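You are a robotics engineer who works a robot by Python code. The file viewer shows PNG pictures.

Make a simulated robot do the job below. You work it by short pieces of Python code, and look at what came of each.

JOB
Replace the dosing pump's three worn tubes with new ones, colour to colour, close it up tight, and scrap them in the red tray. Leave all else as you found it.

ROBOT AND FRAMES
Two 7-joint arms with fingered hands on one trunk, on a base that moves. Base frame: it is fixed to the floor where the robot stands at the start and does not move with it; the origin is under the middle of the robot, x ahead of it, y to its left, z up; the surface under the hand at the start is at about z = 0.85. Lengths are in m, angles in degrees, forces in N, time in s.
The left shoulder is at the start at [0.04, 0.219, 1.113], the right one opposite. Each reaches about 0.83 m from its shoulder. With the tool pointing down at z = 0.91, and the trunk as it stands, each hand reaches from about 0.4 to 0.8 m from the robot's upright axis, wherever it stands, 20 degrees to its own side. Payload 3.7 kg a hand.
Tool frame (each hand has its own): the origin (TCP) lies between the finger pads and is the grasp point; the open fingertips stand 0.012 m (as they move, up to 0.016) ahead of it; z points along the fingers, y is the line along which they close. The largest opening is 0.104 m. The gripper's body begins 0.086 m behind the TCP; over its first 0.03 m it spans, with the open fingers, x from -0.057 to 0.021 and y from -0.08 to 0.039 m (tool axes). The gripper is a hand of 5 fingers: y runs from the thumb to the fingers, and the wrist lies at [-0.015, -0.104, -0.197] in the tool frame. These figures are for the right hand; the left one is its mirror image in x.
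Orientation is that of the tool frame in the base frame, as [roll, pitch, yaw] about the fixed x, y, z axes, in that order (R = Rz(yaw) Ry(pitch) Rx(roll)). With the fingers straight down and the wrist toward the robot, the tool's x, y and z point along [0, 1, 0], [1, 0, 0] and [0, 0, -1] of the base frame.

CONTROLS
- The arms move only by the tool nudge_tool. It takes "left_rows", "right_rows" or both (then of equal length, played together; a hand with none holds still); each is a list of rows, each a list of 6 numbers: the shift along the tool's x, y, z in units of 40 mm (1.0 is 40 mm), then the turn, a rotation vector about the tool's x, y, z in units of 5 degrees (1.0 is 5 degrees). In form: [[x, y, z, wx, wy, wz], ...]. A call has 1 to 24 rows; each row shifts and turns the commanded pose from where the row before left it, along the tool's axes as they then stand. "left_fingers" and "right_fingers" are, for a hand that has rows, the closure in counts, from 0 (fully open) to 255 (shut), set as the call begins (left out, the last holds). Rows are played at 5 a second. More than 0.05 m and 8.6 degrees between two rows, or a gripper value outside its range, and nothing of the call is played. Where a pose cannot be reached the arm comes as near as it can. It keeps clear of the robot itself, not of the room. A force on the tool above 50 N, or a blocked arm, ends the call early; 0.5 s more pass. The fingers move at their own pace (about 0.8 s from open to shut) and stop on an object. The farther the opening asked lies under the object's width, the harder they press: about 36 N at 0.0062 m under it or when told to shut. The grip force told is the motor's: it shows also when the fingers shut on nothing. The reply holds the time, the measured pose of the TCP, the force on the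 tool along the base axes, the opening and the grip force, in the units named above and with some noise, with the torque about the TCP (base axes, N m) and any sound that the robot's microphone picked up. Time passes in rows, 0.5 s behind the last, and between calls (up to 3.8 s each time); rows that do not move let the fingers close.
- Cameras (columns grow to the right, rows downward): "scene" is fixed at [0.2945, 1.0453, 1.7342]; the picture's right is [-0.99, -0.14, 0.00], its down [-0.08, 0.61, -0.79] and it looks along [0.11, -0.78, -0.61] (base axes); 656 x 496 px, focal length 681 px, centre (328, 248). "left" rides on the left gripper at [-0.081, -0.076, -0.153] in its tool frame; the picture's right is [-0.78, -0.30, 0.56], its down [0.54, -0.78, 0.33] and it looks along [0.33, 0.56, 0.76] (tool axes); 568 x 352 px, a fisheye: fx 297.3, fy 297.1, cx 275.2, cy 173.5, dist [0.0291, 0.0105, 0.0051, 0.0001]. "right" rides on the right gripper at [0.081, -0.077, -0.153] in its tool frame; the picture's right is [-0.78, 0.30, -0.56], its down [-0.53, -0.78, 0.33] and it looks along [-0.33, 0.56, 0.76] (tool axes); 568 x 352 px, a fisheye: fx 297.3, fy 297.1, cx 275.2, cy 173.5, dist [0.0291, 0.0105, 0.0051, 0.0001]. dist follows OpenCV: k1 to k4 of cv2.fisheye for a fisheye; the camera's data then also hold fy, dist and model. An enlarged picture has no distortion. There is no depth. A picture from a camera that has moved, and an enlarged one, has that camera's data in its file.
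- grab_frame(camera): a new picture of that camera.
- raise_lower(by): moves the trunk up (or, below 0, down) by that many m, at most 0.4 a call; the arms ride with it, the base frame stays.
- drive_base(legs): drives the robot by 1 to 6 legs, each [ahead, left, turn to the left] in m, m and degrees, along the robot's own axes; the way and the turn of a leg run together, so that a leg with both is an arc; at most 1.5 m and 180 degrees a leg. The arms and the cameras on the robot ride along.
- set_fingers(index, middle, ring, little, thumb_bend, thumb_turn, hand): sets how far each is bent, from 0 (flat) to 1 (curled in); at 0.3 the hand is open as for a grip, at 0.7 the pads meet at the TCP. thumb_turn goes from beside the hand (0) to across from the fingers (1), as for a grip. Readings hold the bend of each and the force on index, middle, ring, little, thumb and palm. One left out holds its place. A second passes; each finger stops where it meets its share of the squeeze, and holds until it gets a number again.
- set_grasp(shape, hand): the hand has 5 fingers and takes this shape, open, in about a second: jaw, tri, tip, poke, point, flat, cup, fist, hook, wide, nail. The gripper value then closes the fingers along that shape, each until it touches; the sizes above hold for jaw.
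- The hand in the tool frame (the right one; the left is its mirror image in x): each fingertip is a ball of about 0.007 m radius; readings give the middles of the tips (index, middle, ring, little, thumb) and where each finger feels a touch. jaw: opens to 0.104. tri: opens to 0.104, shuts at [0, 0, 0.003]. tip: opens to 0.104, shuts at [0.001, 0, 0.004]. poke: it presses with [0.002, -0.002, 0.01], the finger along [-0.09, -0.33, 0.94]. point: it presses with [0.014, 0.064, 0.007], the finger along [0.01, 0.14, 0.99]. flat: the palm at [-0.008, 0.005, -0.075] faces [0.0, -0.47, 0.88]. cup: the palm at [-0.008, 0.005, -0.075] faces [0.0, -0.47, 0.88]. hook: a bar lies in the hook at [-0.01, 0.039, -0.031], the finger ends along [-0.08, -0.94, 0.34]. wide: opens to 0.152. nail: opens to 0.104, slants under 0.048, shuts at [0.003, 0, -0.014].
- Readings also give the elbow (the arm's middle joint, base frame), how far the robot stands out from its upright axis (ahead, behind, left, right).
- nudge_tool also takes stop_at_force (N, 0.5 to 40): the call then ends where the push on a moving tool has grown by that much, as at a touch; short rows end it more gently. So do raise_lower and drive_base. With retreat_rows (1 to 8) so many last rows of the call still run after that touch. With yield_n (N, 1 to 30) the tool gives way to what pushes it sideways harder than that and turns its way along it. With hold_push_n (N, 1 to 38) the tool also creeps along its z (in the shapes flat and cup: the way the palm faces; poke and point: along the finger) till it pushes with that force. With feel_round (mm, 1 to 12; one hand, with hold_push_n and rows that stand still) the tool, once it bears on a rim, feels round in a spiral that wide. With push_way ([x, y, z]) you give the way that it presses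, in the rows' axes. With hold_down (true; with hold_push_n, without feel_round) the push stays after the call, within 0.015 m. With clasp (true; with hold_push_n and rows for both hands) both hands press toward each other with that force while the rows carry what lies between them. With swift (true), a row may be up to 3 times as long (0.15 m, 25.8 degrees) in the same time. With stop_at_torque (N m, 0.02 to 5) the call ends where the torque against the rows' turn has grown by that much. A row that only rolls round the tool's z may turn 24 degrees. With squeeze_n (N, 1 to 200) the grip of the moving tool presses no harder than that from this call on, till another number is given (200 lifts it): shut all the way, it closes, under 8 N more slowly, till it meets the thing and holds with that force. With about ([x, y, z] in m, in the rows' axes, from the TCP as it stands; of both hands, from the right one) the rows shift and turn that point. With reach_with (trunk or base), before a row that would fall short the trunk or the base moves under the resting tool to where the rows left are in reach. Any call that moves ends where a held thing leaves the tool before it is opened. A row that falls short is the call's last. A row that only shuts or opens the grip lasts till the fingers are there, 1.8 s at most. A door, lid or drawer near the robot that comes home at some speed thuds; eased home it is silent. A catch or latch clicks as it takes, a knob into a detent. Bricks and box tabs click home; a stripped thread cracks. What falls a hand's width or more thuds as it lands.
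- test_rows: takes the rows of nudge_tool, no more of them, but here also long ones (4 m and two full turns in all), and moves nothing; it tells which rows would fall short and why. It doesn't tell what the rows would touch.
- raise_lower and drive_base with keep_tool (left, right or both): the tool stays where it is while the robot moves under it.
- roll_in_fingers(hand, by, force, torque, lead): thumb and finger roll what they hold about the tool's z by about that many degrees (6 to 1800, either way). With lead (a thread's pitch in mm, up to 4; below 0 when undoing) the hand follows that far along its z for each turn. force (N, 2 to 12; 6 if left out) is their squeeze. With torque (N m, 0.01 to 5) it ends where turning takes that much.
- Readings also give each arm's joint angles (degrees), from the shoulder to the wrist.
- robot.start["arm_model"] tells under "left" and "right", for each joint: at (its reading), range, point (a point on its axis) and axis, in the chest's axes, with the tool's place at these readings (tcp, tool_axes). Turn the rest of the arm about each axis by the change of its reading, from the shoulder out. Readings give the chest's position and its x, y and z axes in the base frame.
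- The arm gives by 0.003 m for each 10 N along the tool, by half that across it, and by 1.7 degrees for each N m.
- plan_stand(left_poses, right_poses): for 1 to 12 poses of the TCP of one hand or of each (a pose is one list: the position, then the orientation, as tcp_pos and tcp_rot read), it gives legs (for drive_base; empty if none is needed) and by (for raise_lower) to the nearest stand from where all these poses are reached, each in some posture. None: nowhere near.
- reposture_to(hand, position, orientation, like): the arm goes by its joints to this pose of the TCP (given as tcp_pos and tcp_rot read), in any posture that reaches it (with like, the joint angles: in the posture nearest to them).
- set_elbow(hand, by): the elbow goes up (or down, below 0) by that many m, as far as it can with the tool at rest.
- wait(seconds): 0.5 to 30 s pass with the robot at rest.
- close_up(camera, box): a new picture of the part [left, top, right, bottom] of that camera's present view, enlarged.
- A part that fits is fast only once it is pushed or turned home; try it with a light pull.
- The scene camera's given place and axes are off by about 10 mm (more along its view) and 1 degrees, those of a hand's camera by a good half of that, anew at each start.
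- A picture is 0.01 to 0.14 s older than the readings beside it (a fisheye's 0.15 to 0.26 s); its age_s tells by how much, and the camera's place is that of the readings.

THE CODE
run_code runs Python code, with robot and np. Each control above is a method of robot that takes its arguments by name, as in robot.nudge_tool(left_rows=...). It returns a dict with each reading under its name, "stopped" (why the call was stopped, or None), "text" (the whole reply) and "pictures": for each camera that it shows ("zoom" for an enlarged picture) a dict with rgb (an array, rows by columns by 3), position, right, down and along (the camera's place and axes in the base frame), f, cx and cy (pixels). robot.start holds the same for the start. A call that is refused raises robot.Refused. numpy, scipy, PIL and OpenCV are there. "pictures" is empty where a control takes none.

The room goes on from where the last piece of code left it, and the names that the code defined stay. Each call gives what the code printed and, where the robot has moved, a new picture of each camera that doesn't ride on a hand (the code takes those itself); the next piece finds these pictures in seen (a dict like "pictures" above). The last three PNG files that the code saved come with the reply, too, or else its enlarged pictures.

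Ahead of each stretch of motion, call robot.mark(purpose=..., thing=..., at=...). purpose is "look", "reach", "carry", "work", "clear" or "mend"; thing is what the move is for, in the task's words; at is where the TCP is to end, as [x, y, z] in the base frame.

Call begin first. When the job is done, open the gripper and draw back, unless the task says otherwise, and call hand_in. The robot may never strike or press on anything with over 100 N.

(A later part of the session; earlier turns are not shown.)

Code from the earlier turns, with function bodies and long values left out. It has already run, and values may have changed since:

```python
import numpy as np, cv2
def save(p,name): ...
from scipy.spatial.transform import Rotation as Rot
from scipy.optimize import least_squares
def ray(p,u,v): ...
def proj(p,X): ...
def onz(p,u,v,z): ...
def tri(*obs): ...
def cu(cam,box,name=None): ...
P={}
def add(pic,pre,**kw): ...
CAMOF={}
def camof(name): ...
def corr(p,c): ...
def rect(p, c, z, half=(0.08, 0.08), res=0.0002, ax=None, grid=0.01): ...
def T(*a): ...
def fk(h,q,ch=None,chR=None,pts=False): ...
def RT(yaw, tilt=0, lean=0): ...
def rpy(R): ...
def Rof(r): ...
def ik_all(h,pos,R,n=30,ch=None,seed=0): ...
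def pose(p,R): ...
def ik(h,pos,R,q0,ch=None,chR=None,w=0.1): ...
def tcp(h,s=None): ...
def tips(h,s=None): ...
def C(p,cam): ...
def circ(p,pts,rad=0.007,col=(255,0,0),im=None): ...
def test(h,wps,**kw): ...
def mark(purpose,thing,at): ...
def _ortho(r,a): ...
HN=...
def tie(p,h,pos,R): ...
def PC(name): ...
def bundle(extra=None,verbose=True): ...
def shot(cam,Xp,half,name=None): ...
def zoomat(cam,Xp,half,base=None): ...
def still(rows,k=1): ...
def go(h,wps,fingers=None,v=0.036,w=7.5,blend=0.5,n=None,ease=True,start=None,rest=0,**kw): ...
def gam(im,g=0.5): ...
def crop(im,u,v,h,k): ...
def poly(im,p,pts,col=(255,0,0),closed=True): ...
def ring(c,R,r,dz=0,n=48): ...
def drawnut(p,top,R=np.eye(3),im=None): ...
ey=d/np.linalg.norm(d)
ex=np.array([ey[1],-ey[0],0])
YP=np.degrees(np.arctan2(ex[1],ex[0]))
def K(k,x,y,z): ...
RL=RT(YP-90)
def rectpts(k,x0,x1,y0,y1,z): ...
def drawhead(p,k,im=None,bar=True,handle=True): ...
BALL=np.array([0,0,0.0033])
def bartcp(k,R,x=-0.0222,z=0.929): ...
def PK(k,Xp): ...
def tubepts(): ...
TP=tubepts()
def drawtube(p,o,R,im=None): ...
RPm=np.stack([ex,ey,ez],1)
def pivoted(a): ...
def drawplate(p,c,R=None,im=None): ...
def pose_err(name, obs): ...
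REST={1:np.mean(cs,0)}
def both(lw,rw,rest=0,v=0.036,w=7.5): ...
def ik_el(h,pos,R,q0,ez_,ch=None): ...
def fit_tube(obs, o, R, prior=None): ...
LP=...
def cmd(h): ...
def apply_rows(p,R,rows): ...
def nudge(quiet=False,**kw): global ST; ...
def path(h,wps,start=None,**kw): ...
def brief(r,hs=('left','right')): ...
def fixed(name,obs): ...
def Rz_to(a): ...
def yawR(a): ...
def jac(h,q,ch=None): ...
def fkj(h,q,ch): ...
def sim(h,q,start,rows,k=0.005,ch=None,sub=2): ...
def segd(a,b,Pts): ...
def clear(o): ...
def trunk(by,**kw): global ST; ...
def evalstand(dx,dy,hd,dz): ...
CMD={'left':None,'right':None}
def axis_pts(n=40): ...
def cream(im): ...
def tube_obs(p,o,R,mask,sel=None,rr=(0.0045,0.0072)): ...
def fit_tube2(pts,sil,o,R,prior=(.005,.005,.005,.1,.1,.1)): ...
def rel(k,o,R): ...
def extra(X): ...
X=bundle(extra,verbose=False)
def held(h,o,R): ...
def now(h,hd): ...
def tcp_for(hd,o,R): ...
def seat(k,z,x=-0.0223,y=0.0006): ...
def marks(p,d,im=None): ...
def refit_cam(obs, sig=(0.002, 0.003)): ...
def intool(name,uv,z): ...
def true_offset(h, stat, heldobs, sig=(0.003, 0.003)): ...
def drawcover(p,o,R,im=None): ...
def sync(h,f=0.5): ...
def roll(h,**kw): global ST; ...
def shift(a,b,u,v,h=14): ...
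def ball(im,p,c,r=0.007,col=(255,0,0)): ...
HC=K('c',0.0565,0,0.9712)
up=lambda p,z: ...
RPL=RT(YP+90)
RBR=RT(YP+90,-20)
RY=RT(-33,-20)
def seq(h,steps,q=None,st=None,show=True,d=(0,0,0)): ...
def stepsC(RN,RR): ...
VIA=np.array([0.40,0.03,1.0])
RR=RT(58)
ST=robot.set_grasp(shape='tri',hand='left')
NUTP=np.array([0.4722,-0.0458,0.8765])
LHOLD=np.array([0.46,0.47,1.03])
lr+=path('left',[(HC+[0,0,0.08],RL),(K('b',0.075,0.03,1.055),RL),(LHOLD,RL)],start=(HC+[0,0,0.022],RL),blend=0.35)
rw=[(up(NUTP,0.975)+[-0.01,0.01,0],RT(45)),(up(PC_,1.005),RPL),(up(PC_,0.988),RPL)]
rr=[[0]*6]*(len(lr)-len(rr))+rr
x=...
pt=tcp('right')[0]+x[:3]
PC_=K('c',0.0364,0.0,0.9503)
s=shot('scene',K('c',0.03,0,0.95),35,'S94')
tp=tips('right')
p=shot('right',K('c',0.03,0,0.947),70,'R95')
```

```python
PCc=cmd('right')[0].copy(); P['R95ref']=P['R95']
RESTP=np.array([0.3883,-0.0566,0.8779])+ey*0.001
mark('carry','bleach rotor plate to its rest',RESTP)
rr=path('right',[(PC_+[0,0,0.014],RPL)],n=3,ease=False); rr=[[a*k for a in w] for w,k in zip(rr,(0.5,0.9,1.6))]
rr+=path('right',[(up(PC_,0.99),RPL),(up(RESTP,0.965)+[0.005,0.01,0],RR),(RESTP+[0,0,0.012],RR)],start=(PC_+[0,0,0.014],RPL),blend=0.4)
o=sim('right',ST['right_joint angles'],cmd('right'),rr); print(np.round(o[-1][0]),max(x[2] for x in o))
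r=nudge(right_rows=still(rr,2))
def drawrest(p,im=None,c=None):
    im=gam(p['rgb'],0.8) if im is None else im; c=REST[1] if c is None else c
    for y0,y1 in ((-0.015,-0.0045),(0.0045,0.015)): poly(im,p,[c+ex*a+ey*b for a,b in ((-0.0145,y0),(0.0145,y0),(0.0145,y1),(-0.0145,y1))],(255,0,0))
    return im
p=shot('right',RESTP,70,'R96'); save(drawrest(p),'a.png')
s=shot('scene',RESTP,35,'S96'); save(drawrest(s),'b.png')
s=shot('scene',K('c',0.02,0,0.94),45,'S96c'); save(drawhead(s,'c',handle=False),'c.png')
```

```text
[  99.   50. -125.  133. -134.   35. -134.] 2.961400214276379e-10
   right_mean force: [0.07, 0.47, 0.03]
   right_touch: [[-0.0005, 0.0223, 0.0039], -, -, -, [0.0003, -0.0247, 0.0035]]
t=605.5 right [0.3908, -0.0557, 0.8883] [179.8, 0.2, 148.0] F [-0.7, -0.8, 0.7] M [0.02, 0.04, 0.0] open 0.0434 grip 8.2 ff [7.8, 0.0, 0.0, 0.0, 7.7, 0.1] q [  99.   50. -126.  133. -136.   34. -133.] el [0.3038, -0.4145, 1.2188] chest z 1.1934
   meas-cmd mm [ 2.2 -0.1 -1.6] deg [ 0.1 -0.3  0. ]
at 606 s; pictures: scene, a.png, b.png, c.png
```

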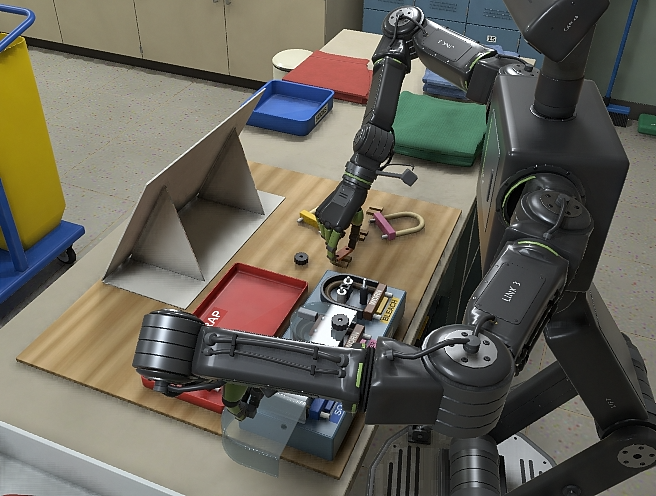

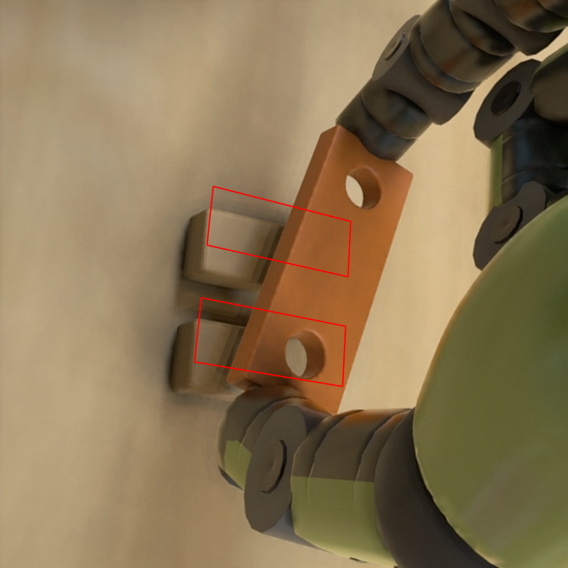

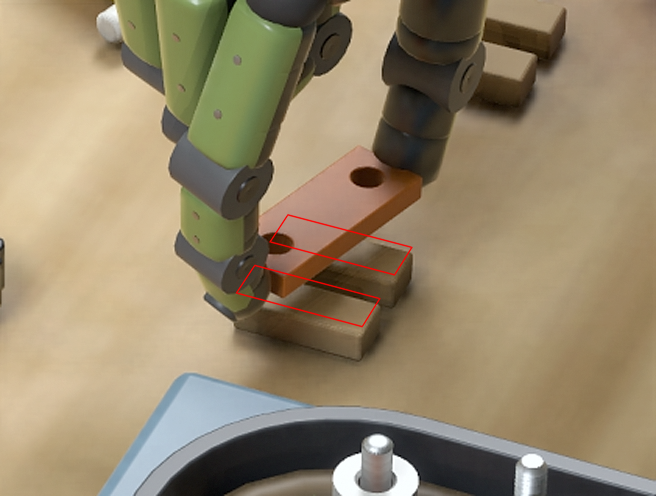

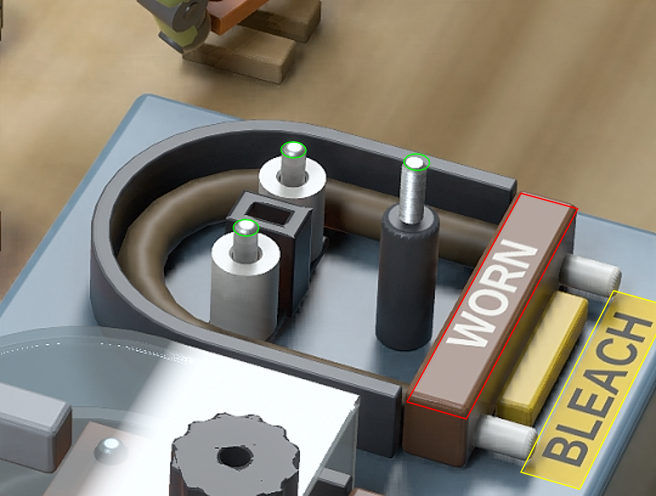

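```python
def bycmd(name,h,w=0.7):
    # hand picture tied to a blend of the commanded pose and the reading
    p,R=P[name]['tcp']; pc,Rc=cmd(h); return C(tie(P[name],h,p+w*(pc-p),R),h)
pr=bycmd('R96','right'); s=PC('S96')
Q=[]
for a,b in [((209,211),(364,335)),((203,270),(381,306)),((197,322),(397,283)),((192,384),(412,252))]:
    q,e=tri((pr,*a),(s,*b)); Q.append(q); print(np.round(1000*RPm.T@(q-REST[1]),1),np.round(np.array(e)*1000,1))
for b in [(364,335),(381,306),(397,283),(412,252),(237,304)]: print(np.round(1000*RPm.T@(onz(s,*b,0.870)-REST[1]),1))
print(np.round(1000*RPm.T@(onz(s,364,360,0.8612)-REST[1]),1))
```

```text
[-13.8  12.   -4.6] [0.4 0.4]
[-13.7   1.3  -4.5] [0.3 0.3]
[-13.9  -7.7  -4.6] [0.4 0.4]
[-13.7 -18.1  -3.8] [0.1 0.1]
[-15.3  15.3  -2. ]
[-15.1   4.5  -2. ]
[-15.4  -4.3  -2. ]
[-14.5 -15.8  -2. ]
[13.6 16.2 -2. ]
[-14.7  12.9 -10.8]
at 606 s; pictures: none, as the robot has not moved
```

```python
REST[1]=np.array([0.3883,-0.0566,0.868])-ey*0.002
RESTP=up(REST[1],0.874)
mark('carry','bleach rotor plate to its rest',RESTP)
c0=cmd('right')
r=go('right',[(up(RESTP,0.879),RR)],n=3,quiet=True)
c1=cmd('right')
r=go('right',[(up(RESTP,0.8715),RR)],n=6,ease=False,stop_at_force=1.5)
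ST=robot.wait(seconds=0.5); brief(ST,['right'])
p=shot('right',RESTP,70,'R97'); save(drawrest(p),'a.png')
s=shot('scene',RESTP,35,'S97'); save(drawrest(s),'b.png')
```

```text
STOPPED: stopped in row 6 (right hand): the force on the tool changed by as much as was asked; the commanded pose now lies on the row's line, as far along as the tool got
   right_touch: [[0.0005, 0.023, 0.0044], -, -, -, [0.0, -0.0254, 0.003]]
t=608.3 right [0.3882, -0.0595, 0.8748] [179.9, 0.2, 148.0] F [-0.5, -0.9, 0.7] M [-0.02, -0.01, 0.02] open 0.0434 grip 8.1 ff [7.9, 0.0, 0.0, 0.0, 8.0, 0.1] q [  94.   51. -124.  132. -138.   35. -134.] el [0.2993, -0.4198, 1.2001] chest z 1.1939
   right_mean force: [-0.04, 0.44, 0.65]
   right_touch: [[0.0001, 0.0232, 0.004], -, -, -, [0.0003, -0.0251, 0.0034]]
t=608.8 right [0.3882, -0.0595, 0.8748] [179.9, 0.2, 148.0] F [-1.0, 0.3, 0.7] M [-0.02, 0.0, 0.02] open 0.0434 grip 8.0 ff [7.9, 0.0, 0.0, 0.0, 7.9, 0.0] q [  94.   51. -124.  132. -138.   35. -134.] el [0.2993, -0.4198, 1.2001] chest z 1.1939
at 609 s; pictures: scene, a.png, b.png
```

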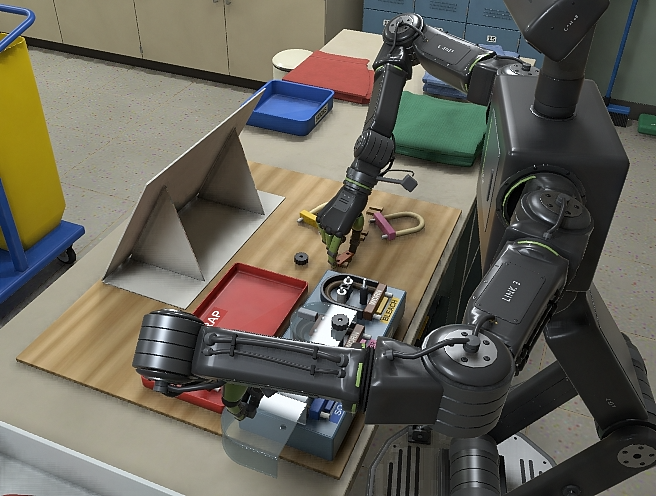

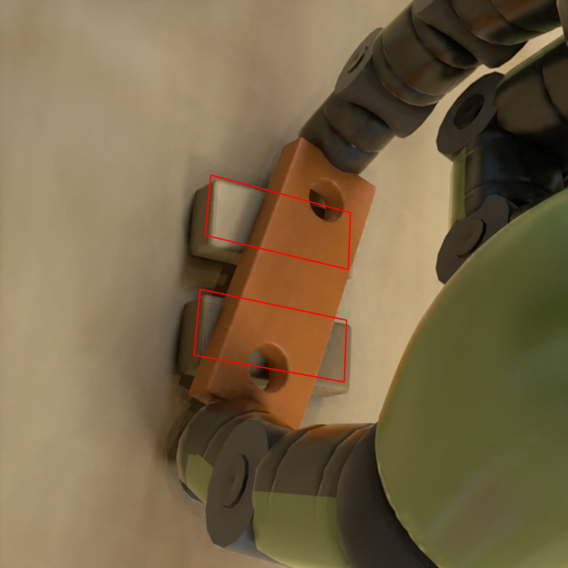

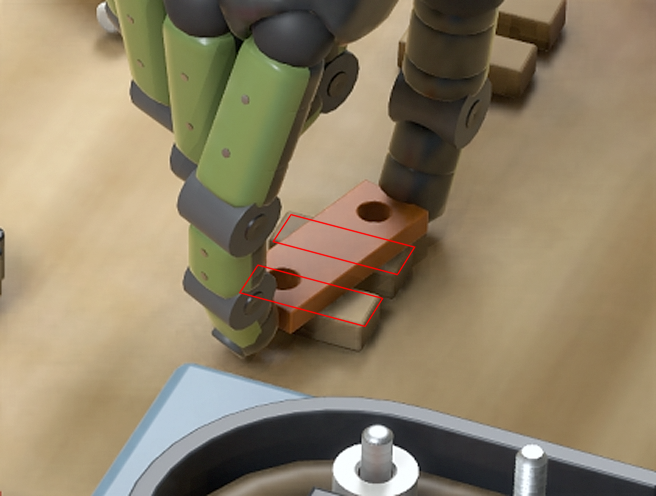

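```python
CMD['right']=(up(RESTP,0.8738),RR); RESTc=cmd('right')[0].copy()
BC=K('c',-0.0229,0.0003,0.9307)-RBR@BALL
mark('reach','worn bleach tube',BC)
rr=[[0]*6]*2+path('right',[(up(RESTP,0.95),RR),(VIA,RT(68,-3)),(up(BC,0.995),RBR),(up(BC,0.966),RBR)])
o=sim('right',ST['right_joint angles'],cmd('right'),rr); print(len(rr),np.round(o[-1][0]),max(x[2] for x in o),max(x[0][3] for x in o))
r=nudge(right_rows=still(rr,2),right_fingers=24)
tp=tips('right')
p=shot('right',K('c',-0.005,0,0.94),95,'R98'); save(circ(p,[tp[0],tp[4]],col=(0,255,255),im=drawhead(p,'c',handle=False)),'a.png')
s=shot('scene',K('c',-0.005,0,0.95),48,'S98'); save(circ(s,[tp[0],tp[4]],col=(0,255,255),im=drawhead(s,'c',handle=False)),'b.png')
s=shot('scene',RESTP,35,'S98r'); save(drawplate(s,up(RESTP,0.8732),R=Rot.from_euler('z',-32,degrees=True).as_matrix()),'c.png')
```

```text
14 [ 107.    1. -109.  136. -137.   66. -110.] 1.103154361152773e-09 136.57304277400846
   right_mean force: [-0.01, -0.39, -0.16]
t=613.0 right [0.3096, 0.1274, 0.9658] [180.0, 20.1, 165.1] F [0.4, 0.8, 0.2] M [-0.01, -0.03, 0.02] open 0.0955 grip 0.1 ff [0.0, 0.0, 0.0, 0.0, 0.1, 0.0] q [ 108.    2. -109.  136. -137.   65. -110.] el [0.3926, -0.1699, 1.2823] chest z 1.1953
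   meas-cmd mm [ 0.6 -0.7 -0.2] deg [-0.  -0.1  0. ]
at 613 s; pictures: scene, a.png, b.png, c.png
```

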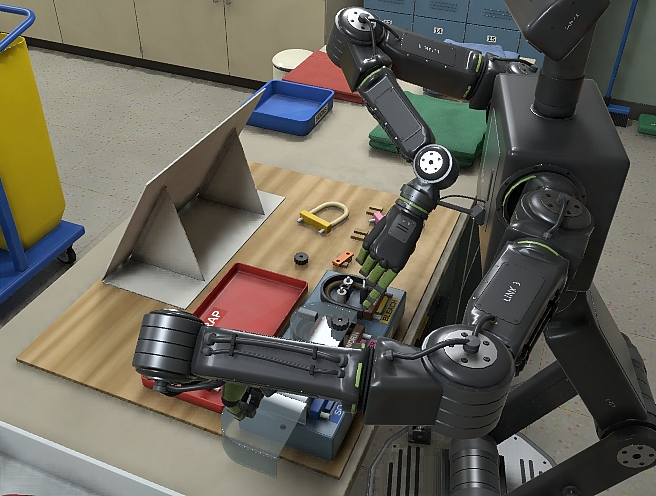

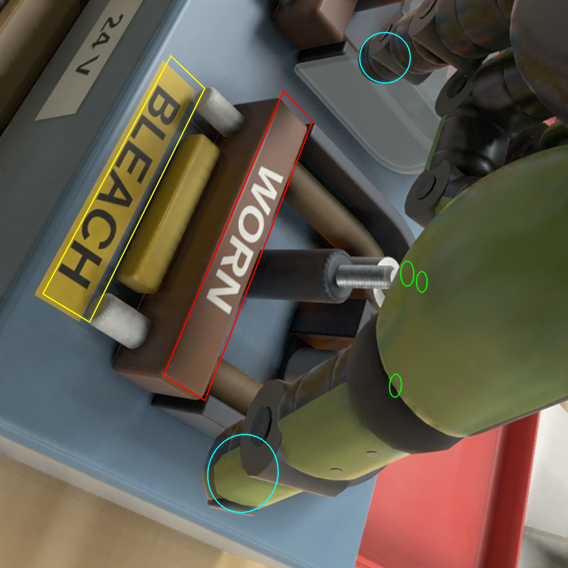

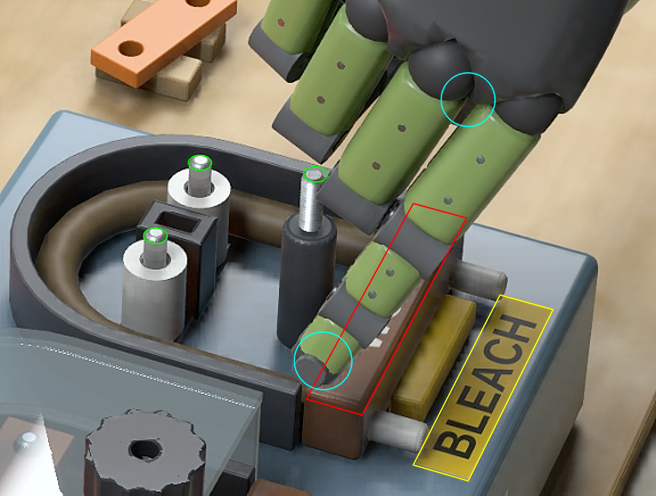

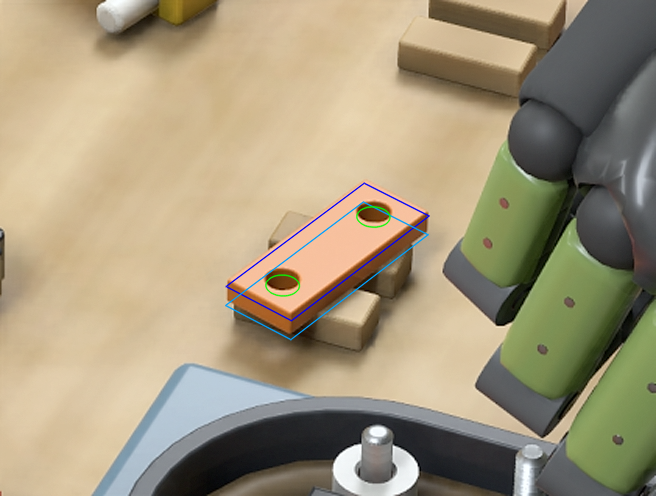

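```python
r=go('right',[(BC,RBR)],n=6,rest=2)
tp=tips('right'); print([PK('c',tp[i]) for i in (0,4)])
p=shot('right',K('c',-0.02,0,0.935),110,'R99'); save(circ(p,[tp[0],tp[4]],col=(0,255,255),im=drawhead(p,'c',handle=False)),'a.png')
s=shot('scene',K('c',-0.015,0.01,0.94),40,'S99'); save(circ(s,[tp[0],tp[4]],col=(0,255,255),im=drawhead(s,'c',handle=False)),'b.png')
```

```text
right_mean force: [-0.43, 0.08, -0.14]
t=614.7 right [0.3105, 0.1261, 0.934] [180.0, 20.1, 165.1] F [0.0, 0.0, -0.2] M [0.02, 0.01, -0.02] open 0.0955 grip 0.0 ff [0.1, 0.0, 0.1, 0.1, 0.0, 0.0] q [ 103.    0. -114.  135. -144.   66. -108.] el [0.3975, -0.1655, 1.26] chest z 1.1953
   meas-cmd mm [ 1.5 -2.   0.2] deg [-0.  -0.1  0. ]
[array([-20.8,  53. , 930.8]), array([-21.5, -56.5, 931.3])]
at 615 s; pictures: scene, a.png, b.png
```

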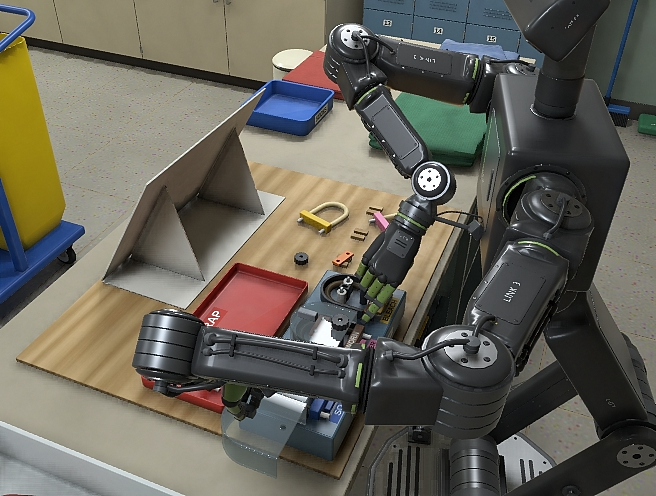

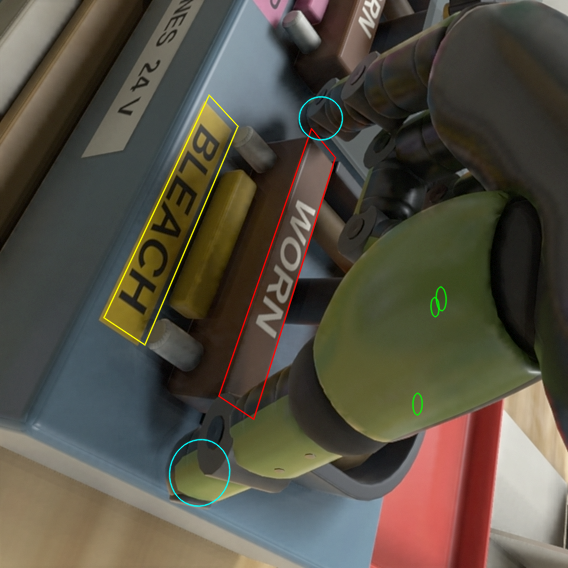

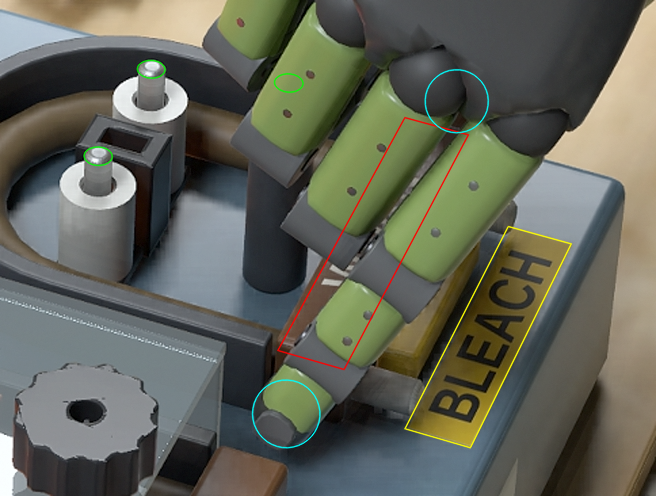

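```python
r=nudge(right_rows=[[0]*6]*5,right_fingers=255,squeeze_n=16)
ST=robot.wait(seconds=0.5); brief(ST,['right']); print(RPm.T@np.array(ST['right_mean force']))
tp=tips('right'); print([PK('c',tp[i]) for i in (0,4)])
p=shot('right',K('c',-0.02,0,0.935),110,'R100'); save(circ(p,[tp[0],tp[4]],col=(0,255,255),im=drawhead(p,'c',handle=False)),'a.png')
s=shot('scene',K('c',-0.015,0.01,0.94),40,'S100'); save(circ(s,[tp[0],tp[4]],col=(0,255,255),im=drawhead(s,'c',handle=False)),'b.png')
```

```text
right_mean force: [0.24, -0.05, 0.03]
   right_touch: [[0.0003, 0.0401, 0.0037], -, -, -, [-0.0005, -0.0416, 0.0023]]
t=616.8 right [0.3106, 0.1262, 0.9341] [180.0, 20.1, 165.1] F [0.2, -0.1, 0.0] M [-0.01, -0.01, 0.01] open 0.0771 grip 16.0 ff [15.4, 0.0, 0.0, 0.1, 15.2, 0.0] q [ 103.    0. -114.  135. -144.   66. -108.] el [0.3975, -0.1655, 1.26] chest z 1.1952
   meas-cmd mm [ 1.6 -1.9  0.3] deg [-0.  -0.1  0. ]
   right_mean force: [0.07, 0.28, -0.49]
   right_touch: [[-0.0002, 0.0395, 0.0042], -, -, -, [-0.0002, -0.042, 0.0032]]
t=617.3 right [0.3105, 0.1263, 0.9341] [180.0, 20.1, 165.1] F [-0.5, -0.9, -0.3] M [0.0, -0.01, 0.02] open 0.0771 grip 16.0 ff [15.3, 0.0, 0.0, 0.0, 15.2, 0.0] q [ 103.    0. -114.  135. -144.   66. -108.] el [0.3975, -0.1655, 1.26] chest z 1.1952
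[-0.0044  0.2886 -0.49  ]
[array([-21.4,  43.1, 930.4]), array([-21.5, -46.7, 932. ])]
at 617 s; pictures: scene, a.png, b.png
```

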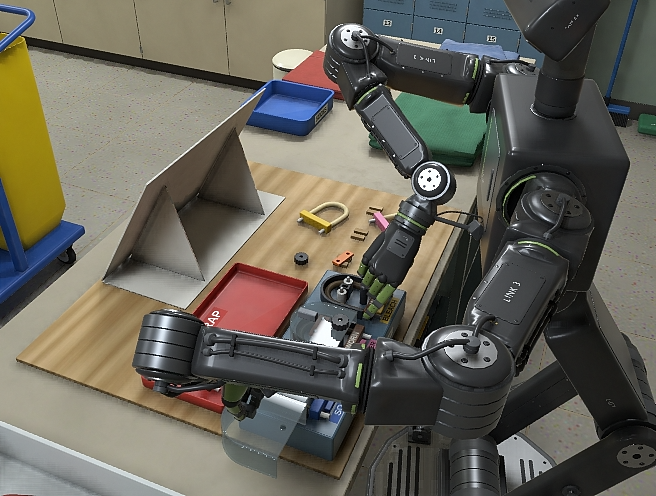

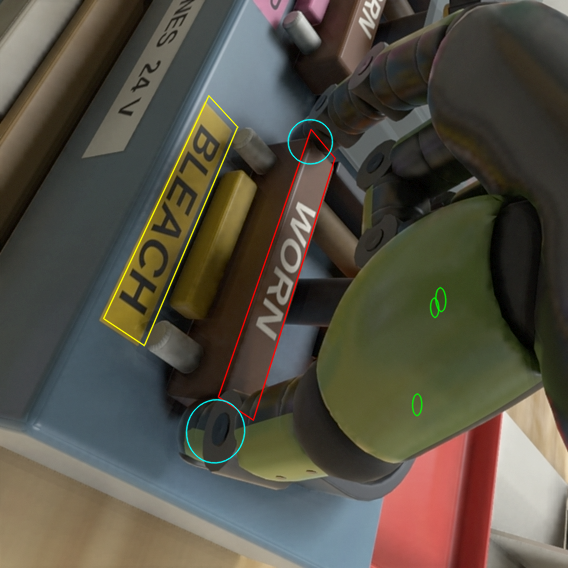

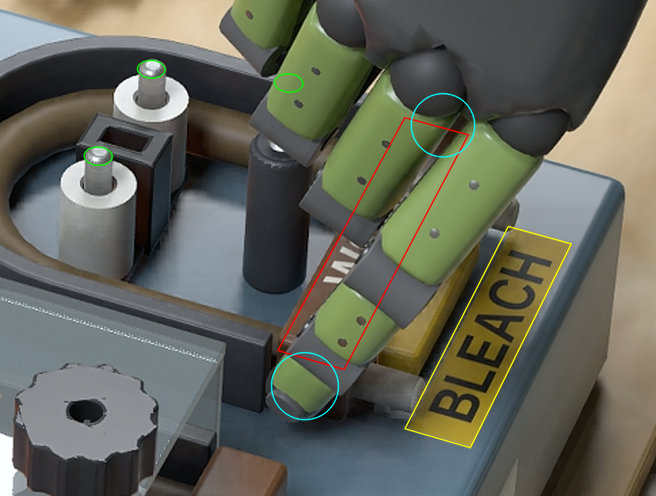

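```python
BCc=cmd('right')[0].copy()
mark('work','pull the worn bleach tube out',up(BC,0.975))
r=go('right',[(BCc+[0,0,0.040],RBR)],n=8,rest=2)
tp=tips('right')
p=shot('right',K('c',-0.0,0,0.955),110,'R101'); save(drawhead(p,'c',handle=False,bar=False),'a.png')
s=shot('scene',K('c',0.02,0.0,0.955),48,'S101'); save(drawhead(s,'c',handle=False,bar=False),'b.png')
```

```text
right_mean force: [-0.09, -0.11, -0.16]
   right_touch: [[0.0002, 0.04, 0.0037], -, -, -, [0.0001, -0.0412, 0.0036]]
t=619.4 right [0.3098, 0.1286, 0.9738] [180.0, 20.1, 165.1] F [-0.5, 0.0, -0.6] M [-0.03, 0.01, 0.0] open 0.0767 grip 16.1 ff [15.4, 0.0, 0.1, 0.0, 15.5, 0.1] q [ 110.    2. -108.  136. -135.   64. -110.] el [0.3873, -0.1748, 1.2968] chest z 1.192
   meas-cmd mm [ 0.8  0.5 -0. ] deg [-0.  -0.1  0. ]
at 619 s; pictures: scene, a.png, b.png
```

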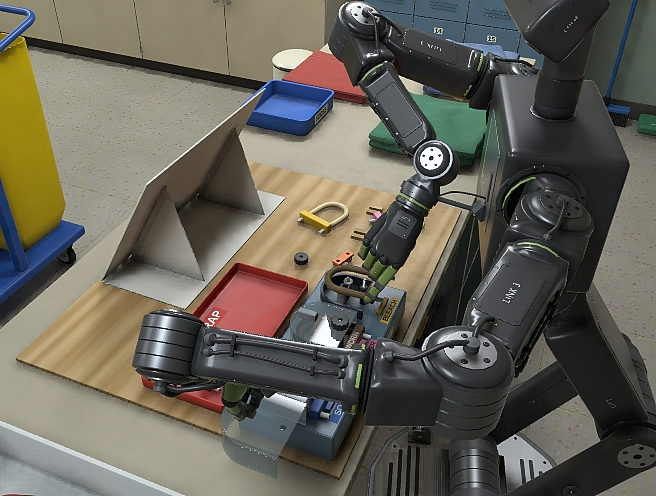

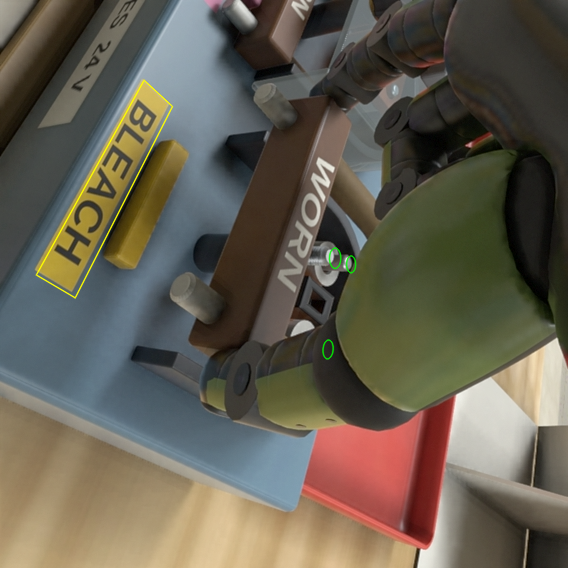

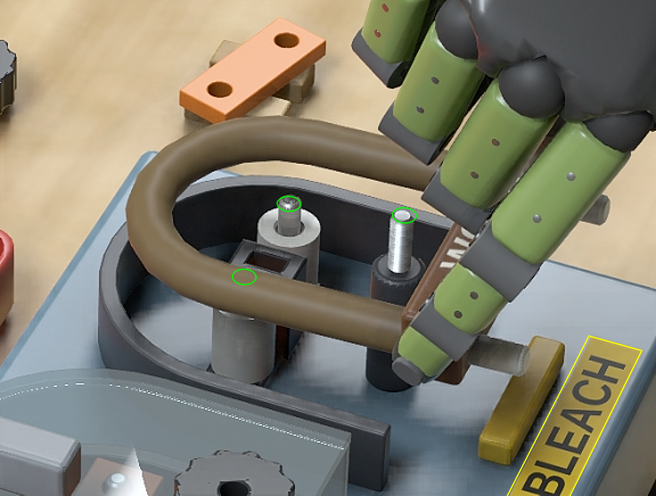

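```python
s=shot('scene',K('a',0.205,-0.2,0.87),60,'S102')
im=gam(s['rgb'],0.8)
poly(im,s,[K('a',a,b,0.8827) for a,b in ((0.131,0.046),(0.279,0.046),(0.279,-0.273),(0.131,-0.273))],(0,255,0))
poly(im,s,[K('a',a,b,0.865) for a,b in ((0.131,0.046),(0.279,0.046),(0.279,-0.273),(0.131,-0.273))],(0,255,255))
TB=K('a',0.176,-0.208,0.865); drawtube(s,TB,RPm,im); save(im,'a.png')
s=shot('scene',[0.45,-0.2,0.87],45,'S102y'); save(marks(s,{k:v for k,v in X.items() if k.startswith('yel')}),'b.png')
print(np.round(TP['axis'][::6],4))
RTR=RT(YP+90,-18); TR=TB+[0,0,0.0122]-ex*0.0007-RTR@BALL
YB=np.array([0.463,-0.172,0.877])
seq('right',[('tray',[(up(BC,1.005),RBR),(up(TR,0.985)-ex*0.02,RTR),(TR+[0,0,0.05],RTR),(TR,RTR)]),('yellow',[(up(TR,0.95),RTR),(up(YB,0.94),RY),(YB,RY)])],d=np.zeros(3))
print(PK('a',TR+RTR@HN['right'][0]))
```

```text
yel_tipL (157, 280); yel_tipR (313, 360); yel_bFR (397, 300); yel_bFL (197, 197); 
[[ 0.0072 -0.031   0.006 ]
 [ 0.0879 -0.008   0.006 ]
 [ 0.066   0.0299  0.006 ]]
tray       n=11 q [  96.   15. -120.  102. -132.   32. -145.] err 0.0 margin 8 clear 0.106 elbow [ 0.4  -0.25  1.22]
yellow     n=21 q [  94.   31. -120.  117. -123.   99.  -62.] err 0.0 margin 13 clear 0.117 elbow [ 0.37 -0.33  1.2 ]
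[  50.3 -285.   999.9]
at 619 s; pictures: a.png, b.png
```

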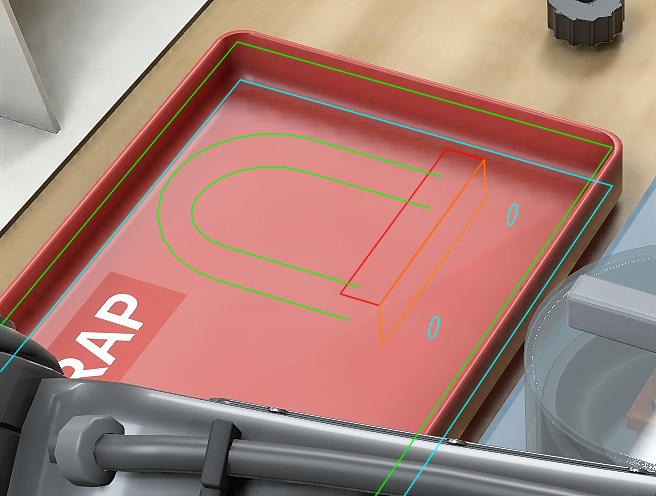

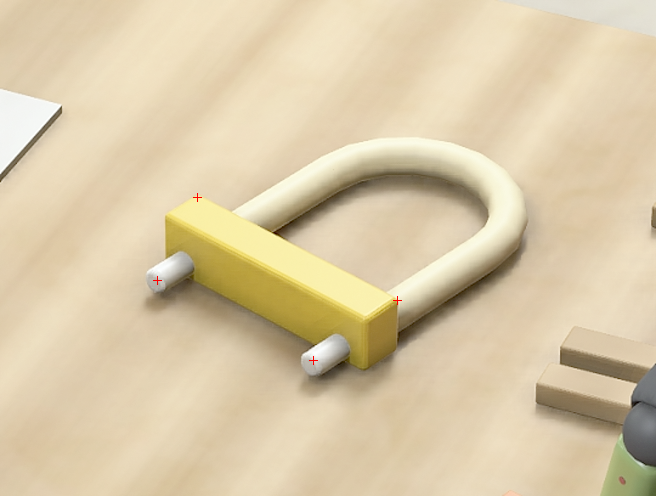

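```python
mark('carry','worn bleach tube to the red tray',TR)
r=go('right',[(up(BC,1.01),RBR),(up(TR,0.99)-ex*0.015,RTR),(TR+[0,0,0.05],RTR),(TR+[0,0,0.007],RTR)],blend=0.45)
r=go('right',[(TR-[0,0,0.005],RTR)],n=5,ease=False,stop_at_force=2.0)
ST=robot.wait(seconds=0.5); brief(ST,['right']); print(TR)
p=shot('right',TB+ex*0.02,120,'R103'); save(drawtube(p,TB,RPm),'a.png')
s=shot('scene',TB+ex*0.03,45,'S103'); save(drawtube(s,TB,RPm),'b.png')
```

```text
right_touch: [[0.0006, 0.0398, 0.004], -, -, -, [0.0008, -0.0418, 0.0028]]
t=622.3 right [0.5055, 0.0956, 0.887] [179.9, 18.2, 165.2] F [0.5, 0.4, 0.1] M [-0.02, 0.03, -0.01] open 0.0775 grip 15.7 ff [15.0, 0.0, 0.0, 0.2, 15.2, 0.1] q [  97.   16. -120.  104. -132.   33. -145.] el [0.3946, -0.2541, 1.2186] chest z 1.1926
   meas-cmd mm [-0.4 -0.6 -0.3] deg [ 0.  -0.2  0.1]
STOPPED: stopped in row 5 (right hand): the force on the tool changed by as much as was asked; the commanded pose now lies on the row's line, as far along as the tool got
   right_touch: [[-0.0001, 0.0402, 0.0045], -, -, -, [0.0001, -0.0425, 0.0022]]
t=623.8 right [0.5072, 0.0955, 0.8798] [179.9, 18.3, 165.2] F [-0.1, -0.1, 0.1] M [0.03, -0.05, 0.03] open 0.077 grip 16.2 ff [15.5, 0.0, 0.0, 0.1, 15.2, 0.0] q [  96.   15. -120.  103. -133.   33. -145.] el [0.394, -0.251, 1.2121] chest z 1.1926
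   right_mean force: [0.36, -0.19, 0.56]
   right_touch: [[0.0001, 0.0399, 0.004], -, -, -, [-0.0002, -0.0416, 0.0025]]
t=624.3 right [0.5069, 0.0955, 0.8797] [179.9, 18.3, 165.1] F [0.7, -0.9, 0.0] M [0.0, 0.0, 0.02] open 0.077 grip 15.9 ff [15.6, 0.0, 0.0, 0.0, 15.3, 0.0] q [  96.   16. -120.  103. -133.   33. -145.] el [0.394, -0.251, 1.2121] chest z 1.1926
[0.5059 0.0962 0.8803]
at 624 s; pictures: scene, a.png, b.png
```

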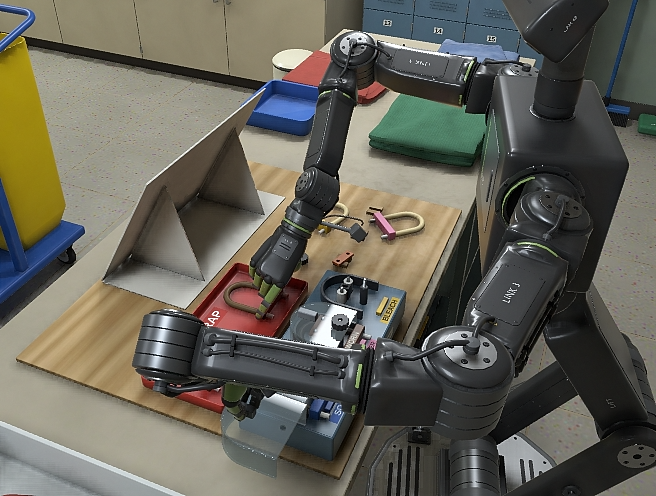

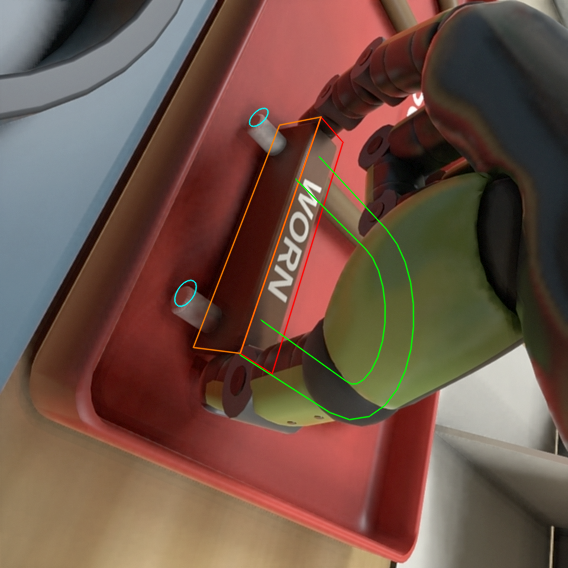

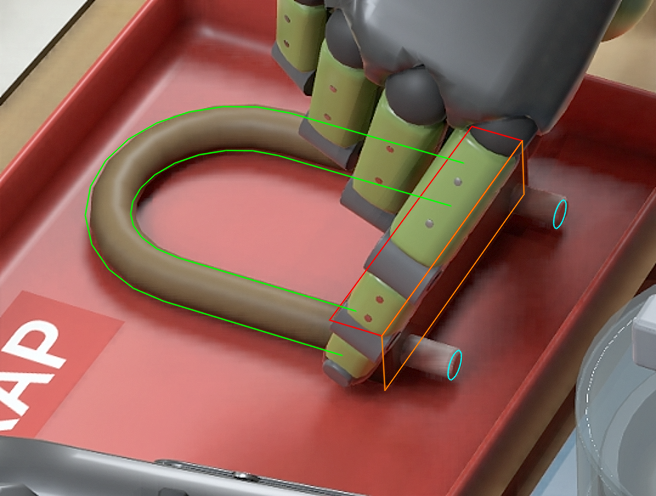

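```python
s=PC('S102y')
pts=[(s,LP['tL'],157,280),(s,LP['tR'],313,360),(s,LP['FL'],197,196),(s,LP['NL'],164,215),(s,LP['NR'],364,321),(s,LP['FR'],398,301),(s,LP['nr'],364,370),(s,LP['fr'],397,350)]
def flatfit(pts,o,yaw,z):
    def f(x):
        R=Rot.from_euler('z',x[2],degrees=True).as_matrix(); oo=np.array([x[0],x[1],z])
        return np.concatenate([proj(p,oo+R@np.array(l))[0]-[u,v] for p,l,u,v in pts])
    r=least_squares(f,[o[0],o[1],yaw],x_scale=[.001,.001,1]); print(r.x,'rms px',np.sqrt(np.mean(r.fun**2)))
    return np.array([r.x[0],r.x[1],z]),r.x[2]
yo,yy=flatfit(pts,[0.463,-0.172],-122,0.8602)
YR=Rot.from_euler('z',yy,degrees=True).as_matrix()
save(drawtube(s,yo,YR),'a.png')
```

```text
[   0.462    -0.181  -123.7966] rms px 1.4437709476913099
at 624 s; pictures: a.png
```

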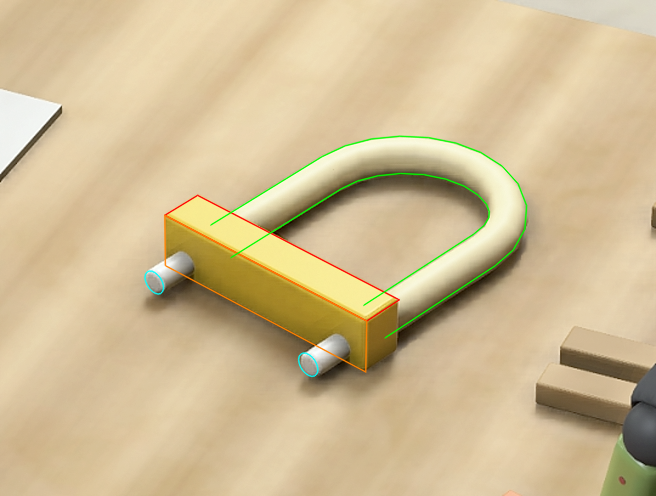

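```python
CMD['right']=(up(TR,0.879),RTR)
RY=RT(yy+90,-20)
def gripT(o,R,Rt): return o+R@[-0.0007,0,0.0122]-Rt@BALL
YB=gripT(yo,YR,RY)
mark('reach','new yellow tube',YB)
rr=[[0]*6]*2+path('right',[(up(TR,0.93),RTR),(np.r_[0.5*(TR+YB)[:2],0.96],RT(22,-20)),(up(YB,0.935),RY),(up(YB,0.905),RY)],w=8.0)
o=sim('right',ST['right_joint angles'],cmd('right'),rr); print(len(rr),np.round(o[-1][0]),max(x[2] for x in o),clear(o),max(np.linalg.norm(w[3:]) for w in rr)*5)
rr=still(rr,2)
if len(rr)>24:
    r=nudge(right_rows=rr[:6],right_fingers=34,quiet=True); r=nudge(right_rows=rr[6:],right_fingers=22)
else: r=nudge(right_rows=rr,right_fingers=30)
tp=tips('right')
p=shot('right',yo+[0,0,0.015],100,'R104'); save(circ(p,[tp[0],tp[4]],col=(0,255,255),im=drawtube(p,yo,YR)),'a.png')
s=shot('scene',yo+[0,0,0.02],45,'S104'); save(circ(s,[tp[0],tp[4]],col=(0,255,255),im=drawtube(s,yo,YR)),'b.png')
```

```text
20 [  97.   34. -117.  120. -120.  102.  -64.] 3.4066087196406125e-10 0.10765468702221088 7.762986675464267
   right_mean force: [-0.22, -0.49, -0.21]
t=629.5 right [0.4642, -0.1803, 0.9046] [179.9, 19.9, 56.2] F [-0.1, 0.5, -0.3] M [0.01, 0.01, -0.02] open 0.0948 grip 0.0 ff [0.1, 0.1, 0.1, 0.0, 0.1, 0.1] q [  97.   34. -117.  118. -121.  101.  -66.] el [0.3592, -0.3422, 1.2119] chest z 1.1906
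   meas-cmd mm [ 1.2 -0.8 -0.4] deg [ 0.  -0.1  0. ]
at 630 s; pictures: scene, a.png, b.png
```

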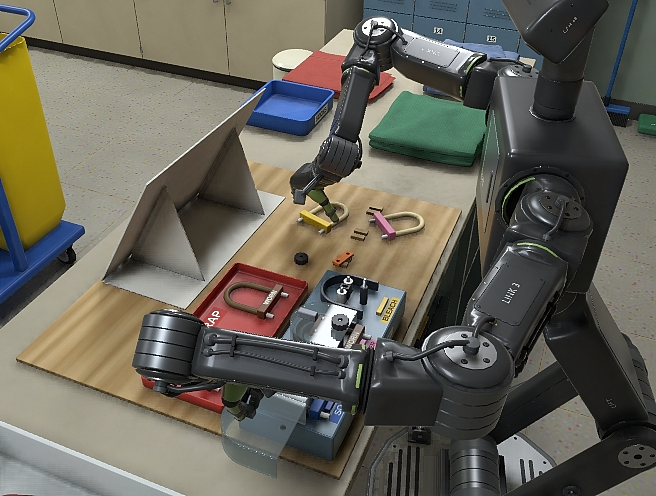

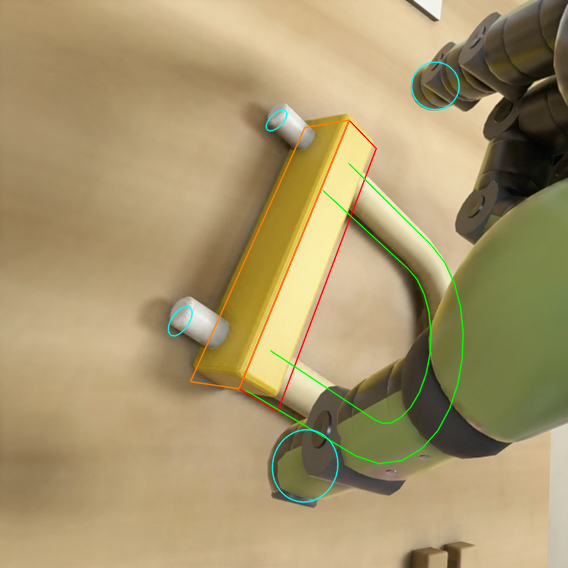

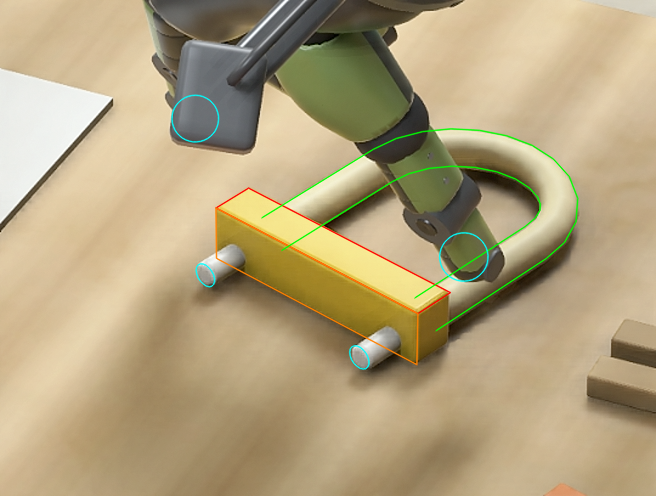

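```python
tp=tips('right')
loc=lambda k: yo+YR@np.array(LP[k])
x=true_offset('right',[('R104',loc('tL'),276,118),('R104',loc('tR'),179,317),('R104',loc('NL'),349,114),('R104',loc('FL'),378,145),('R104',loc('NR'),244,381),('R104',loc('nr'),194,370)],[(PC('S104'),tp[4],469,259)],sig=(0.002,0.002))
pt=tcp('right')[0]+x[:3]; print(pt,cmd('right')[0])
CMD['right']=(pt,RY)
r=go('right',[(YB,RY)],n=6,rest=2)
tp=tips('right')
p=shot('right',yo+[0,0,0.015],115,'R105'); save(circ(p,[tp[0],tp[4]],col=(0,255,255),im=drawtube(p,yo,YR)),'a.png')
s=shot('scene',yo+[0,0,0.02],45,'S105'); save(circ(s,[tp[0],tp[4]],col=(0,255,255),im=drawtube(s,yo,YR)),'b.png')
```

```text
true-read (pump axes, mm) [-1.6  0.3  0.1] deg [ 0.   -0.04 -0.02] rms 1.39
[ 0.4627 -0.1796  0.9047] [ 0.463  -0.1795  0.905 ]
   right_mean force: [-0.38, 0.0, -0.25]
t=631.2 right [0.4636, -0.1796, 0.8764] [179.9, 19.9, 56.3] F [0.0, -0.6, 1.0] M [0.01, 0.02, 0.01] open 0.0948 grip 0.1 ff [0.1, 0.0, 0.0, 0.0, 0.0, 0.0] q [  93.   33. -119.  116. -124.   99.  -64.] el [0.3631, -0.3442, 1.1967] chest z 1.1906
   meas-cmd mm [ 0.6 -0.1  0.9] deg [ 0.  -0.1  0.1]
at 631 s; pictures: scene, a.png, b.png
```

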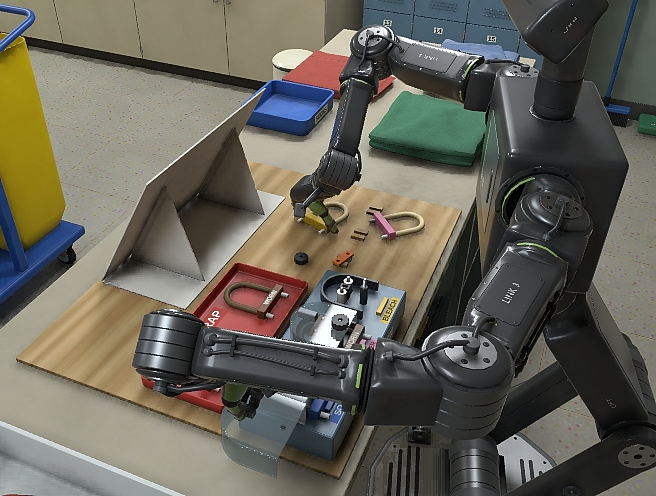

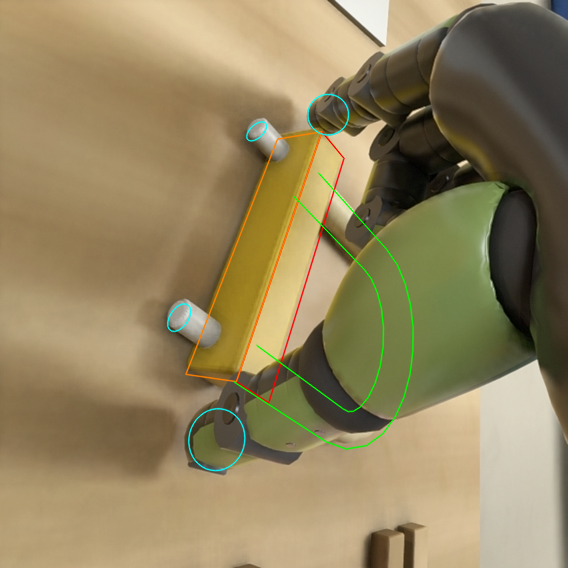

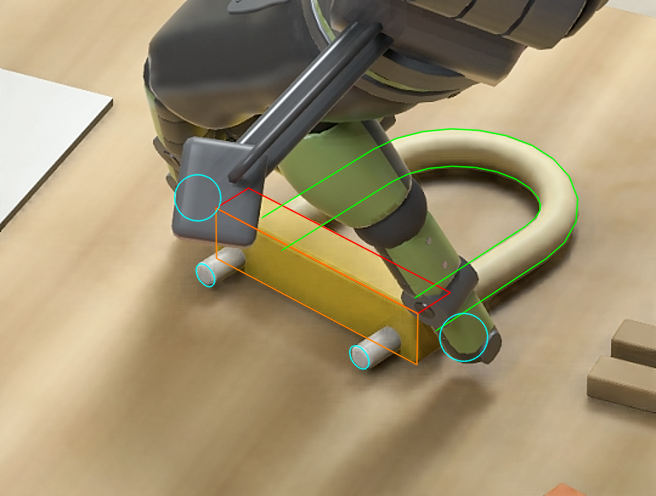

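```python
r=nudge(right_rows=[[0]*6]*6,right_fingers=255,squeeze_n=17)
def intoolpic(p,h='right'):
    # picture expressed in the tool frame
    return C(tie(p,h,np.zeros(3),np.eye(3)),h)
def handzoom(box,name,h='right'):
    p=tie(cu(h,box),h,*tcp(h)); P[name]=p; CAMOF[name]=h; return p
def warp(src,dst):
    # re-render hand picture src into the pixel grid of dst (same camera, tool frame)
    a=intoolpic(src); b=intoolpic(dst); H,W=b['rgb'].shape[:2]; u,v=np.meshgrid(np.arange(W),np.arange(H))
    d=np.array(b['along'])+((u-b['cx'])/b['f'])[...,None]*np.array(b['right'])+((v-b['cy'])/b['f'])[...,None]*np.array(b['down'])
    uv=proj(a,a['position']+d.reshape(-1,3)).reshape(H,W,2).astype(np.float32); return cv2.remap(a['rgb'],uv[...,0],uv[...,1],cv2.INTER_CUBIC)
p=shot('right',yo+[0,0,0.015],100,'R106')
for n in ('R100','R106'):
    q=intoolpic(P[n]); print(n,q['position'],q['along'],q['f'])
```

```text
right_mean force: [-0.06, -0.15, 0.12]
   right_touch: [[-0.0005, 0.0399, 0.0038], -, -, -, [-0.0003, -0.0415, 0.003]]
t=633.4 right [0.4637, -0.1799, 0.8766] [179.9, 19.9, 56.2] F [-0.2, -0.6, -0.4] M [-0.02, 0.01, 0.03] open 0.0793 grip 16.7 ff [15.6, 0.1, 0.1, 0.1, 15.4, 0.0] q [  93.   33. -119.  116. -124.   99.  -64.] el [0.3631, -0.3442, 1.1967] chest z 1.1906
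   meas-cmd mm [ 0.7 -0.4  1.1] deg [ 0.  -0.1  0. ]
R100 [ 0.0794 -0.0754 -0.152 ] [-0.3358  0.5476  0.7664] 666.7
R106 [ 0.0794 -0.0754 -0.152 ] [-0.3358  0.5476  0.7664] 743.9
at 633 s; pictures: scene, 635_zoom.png
```

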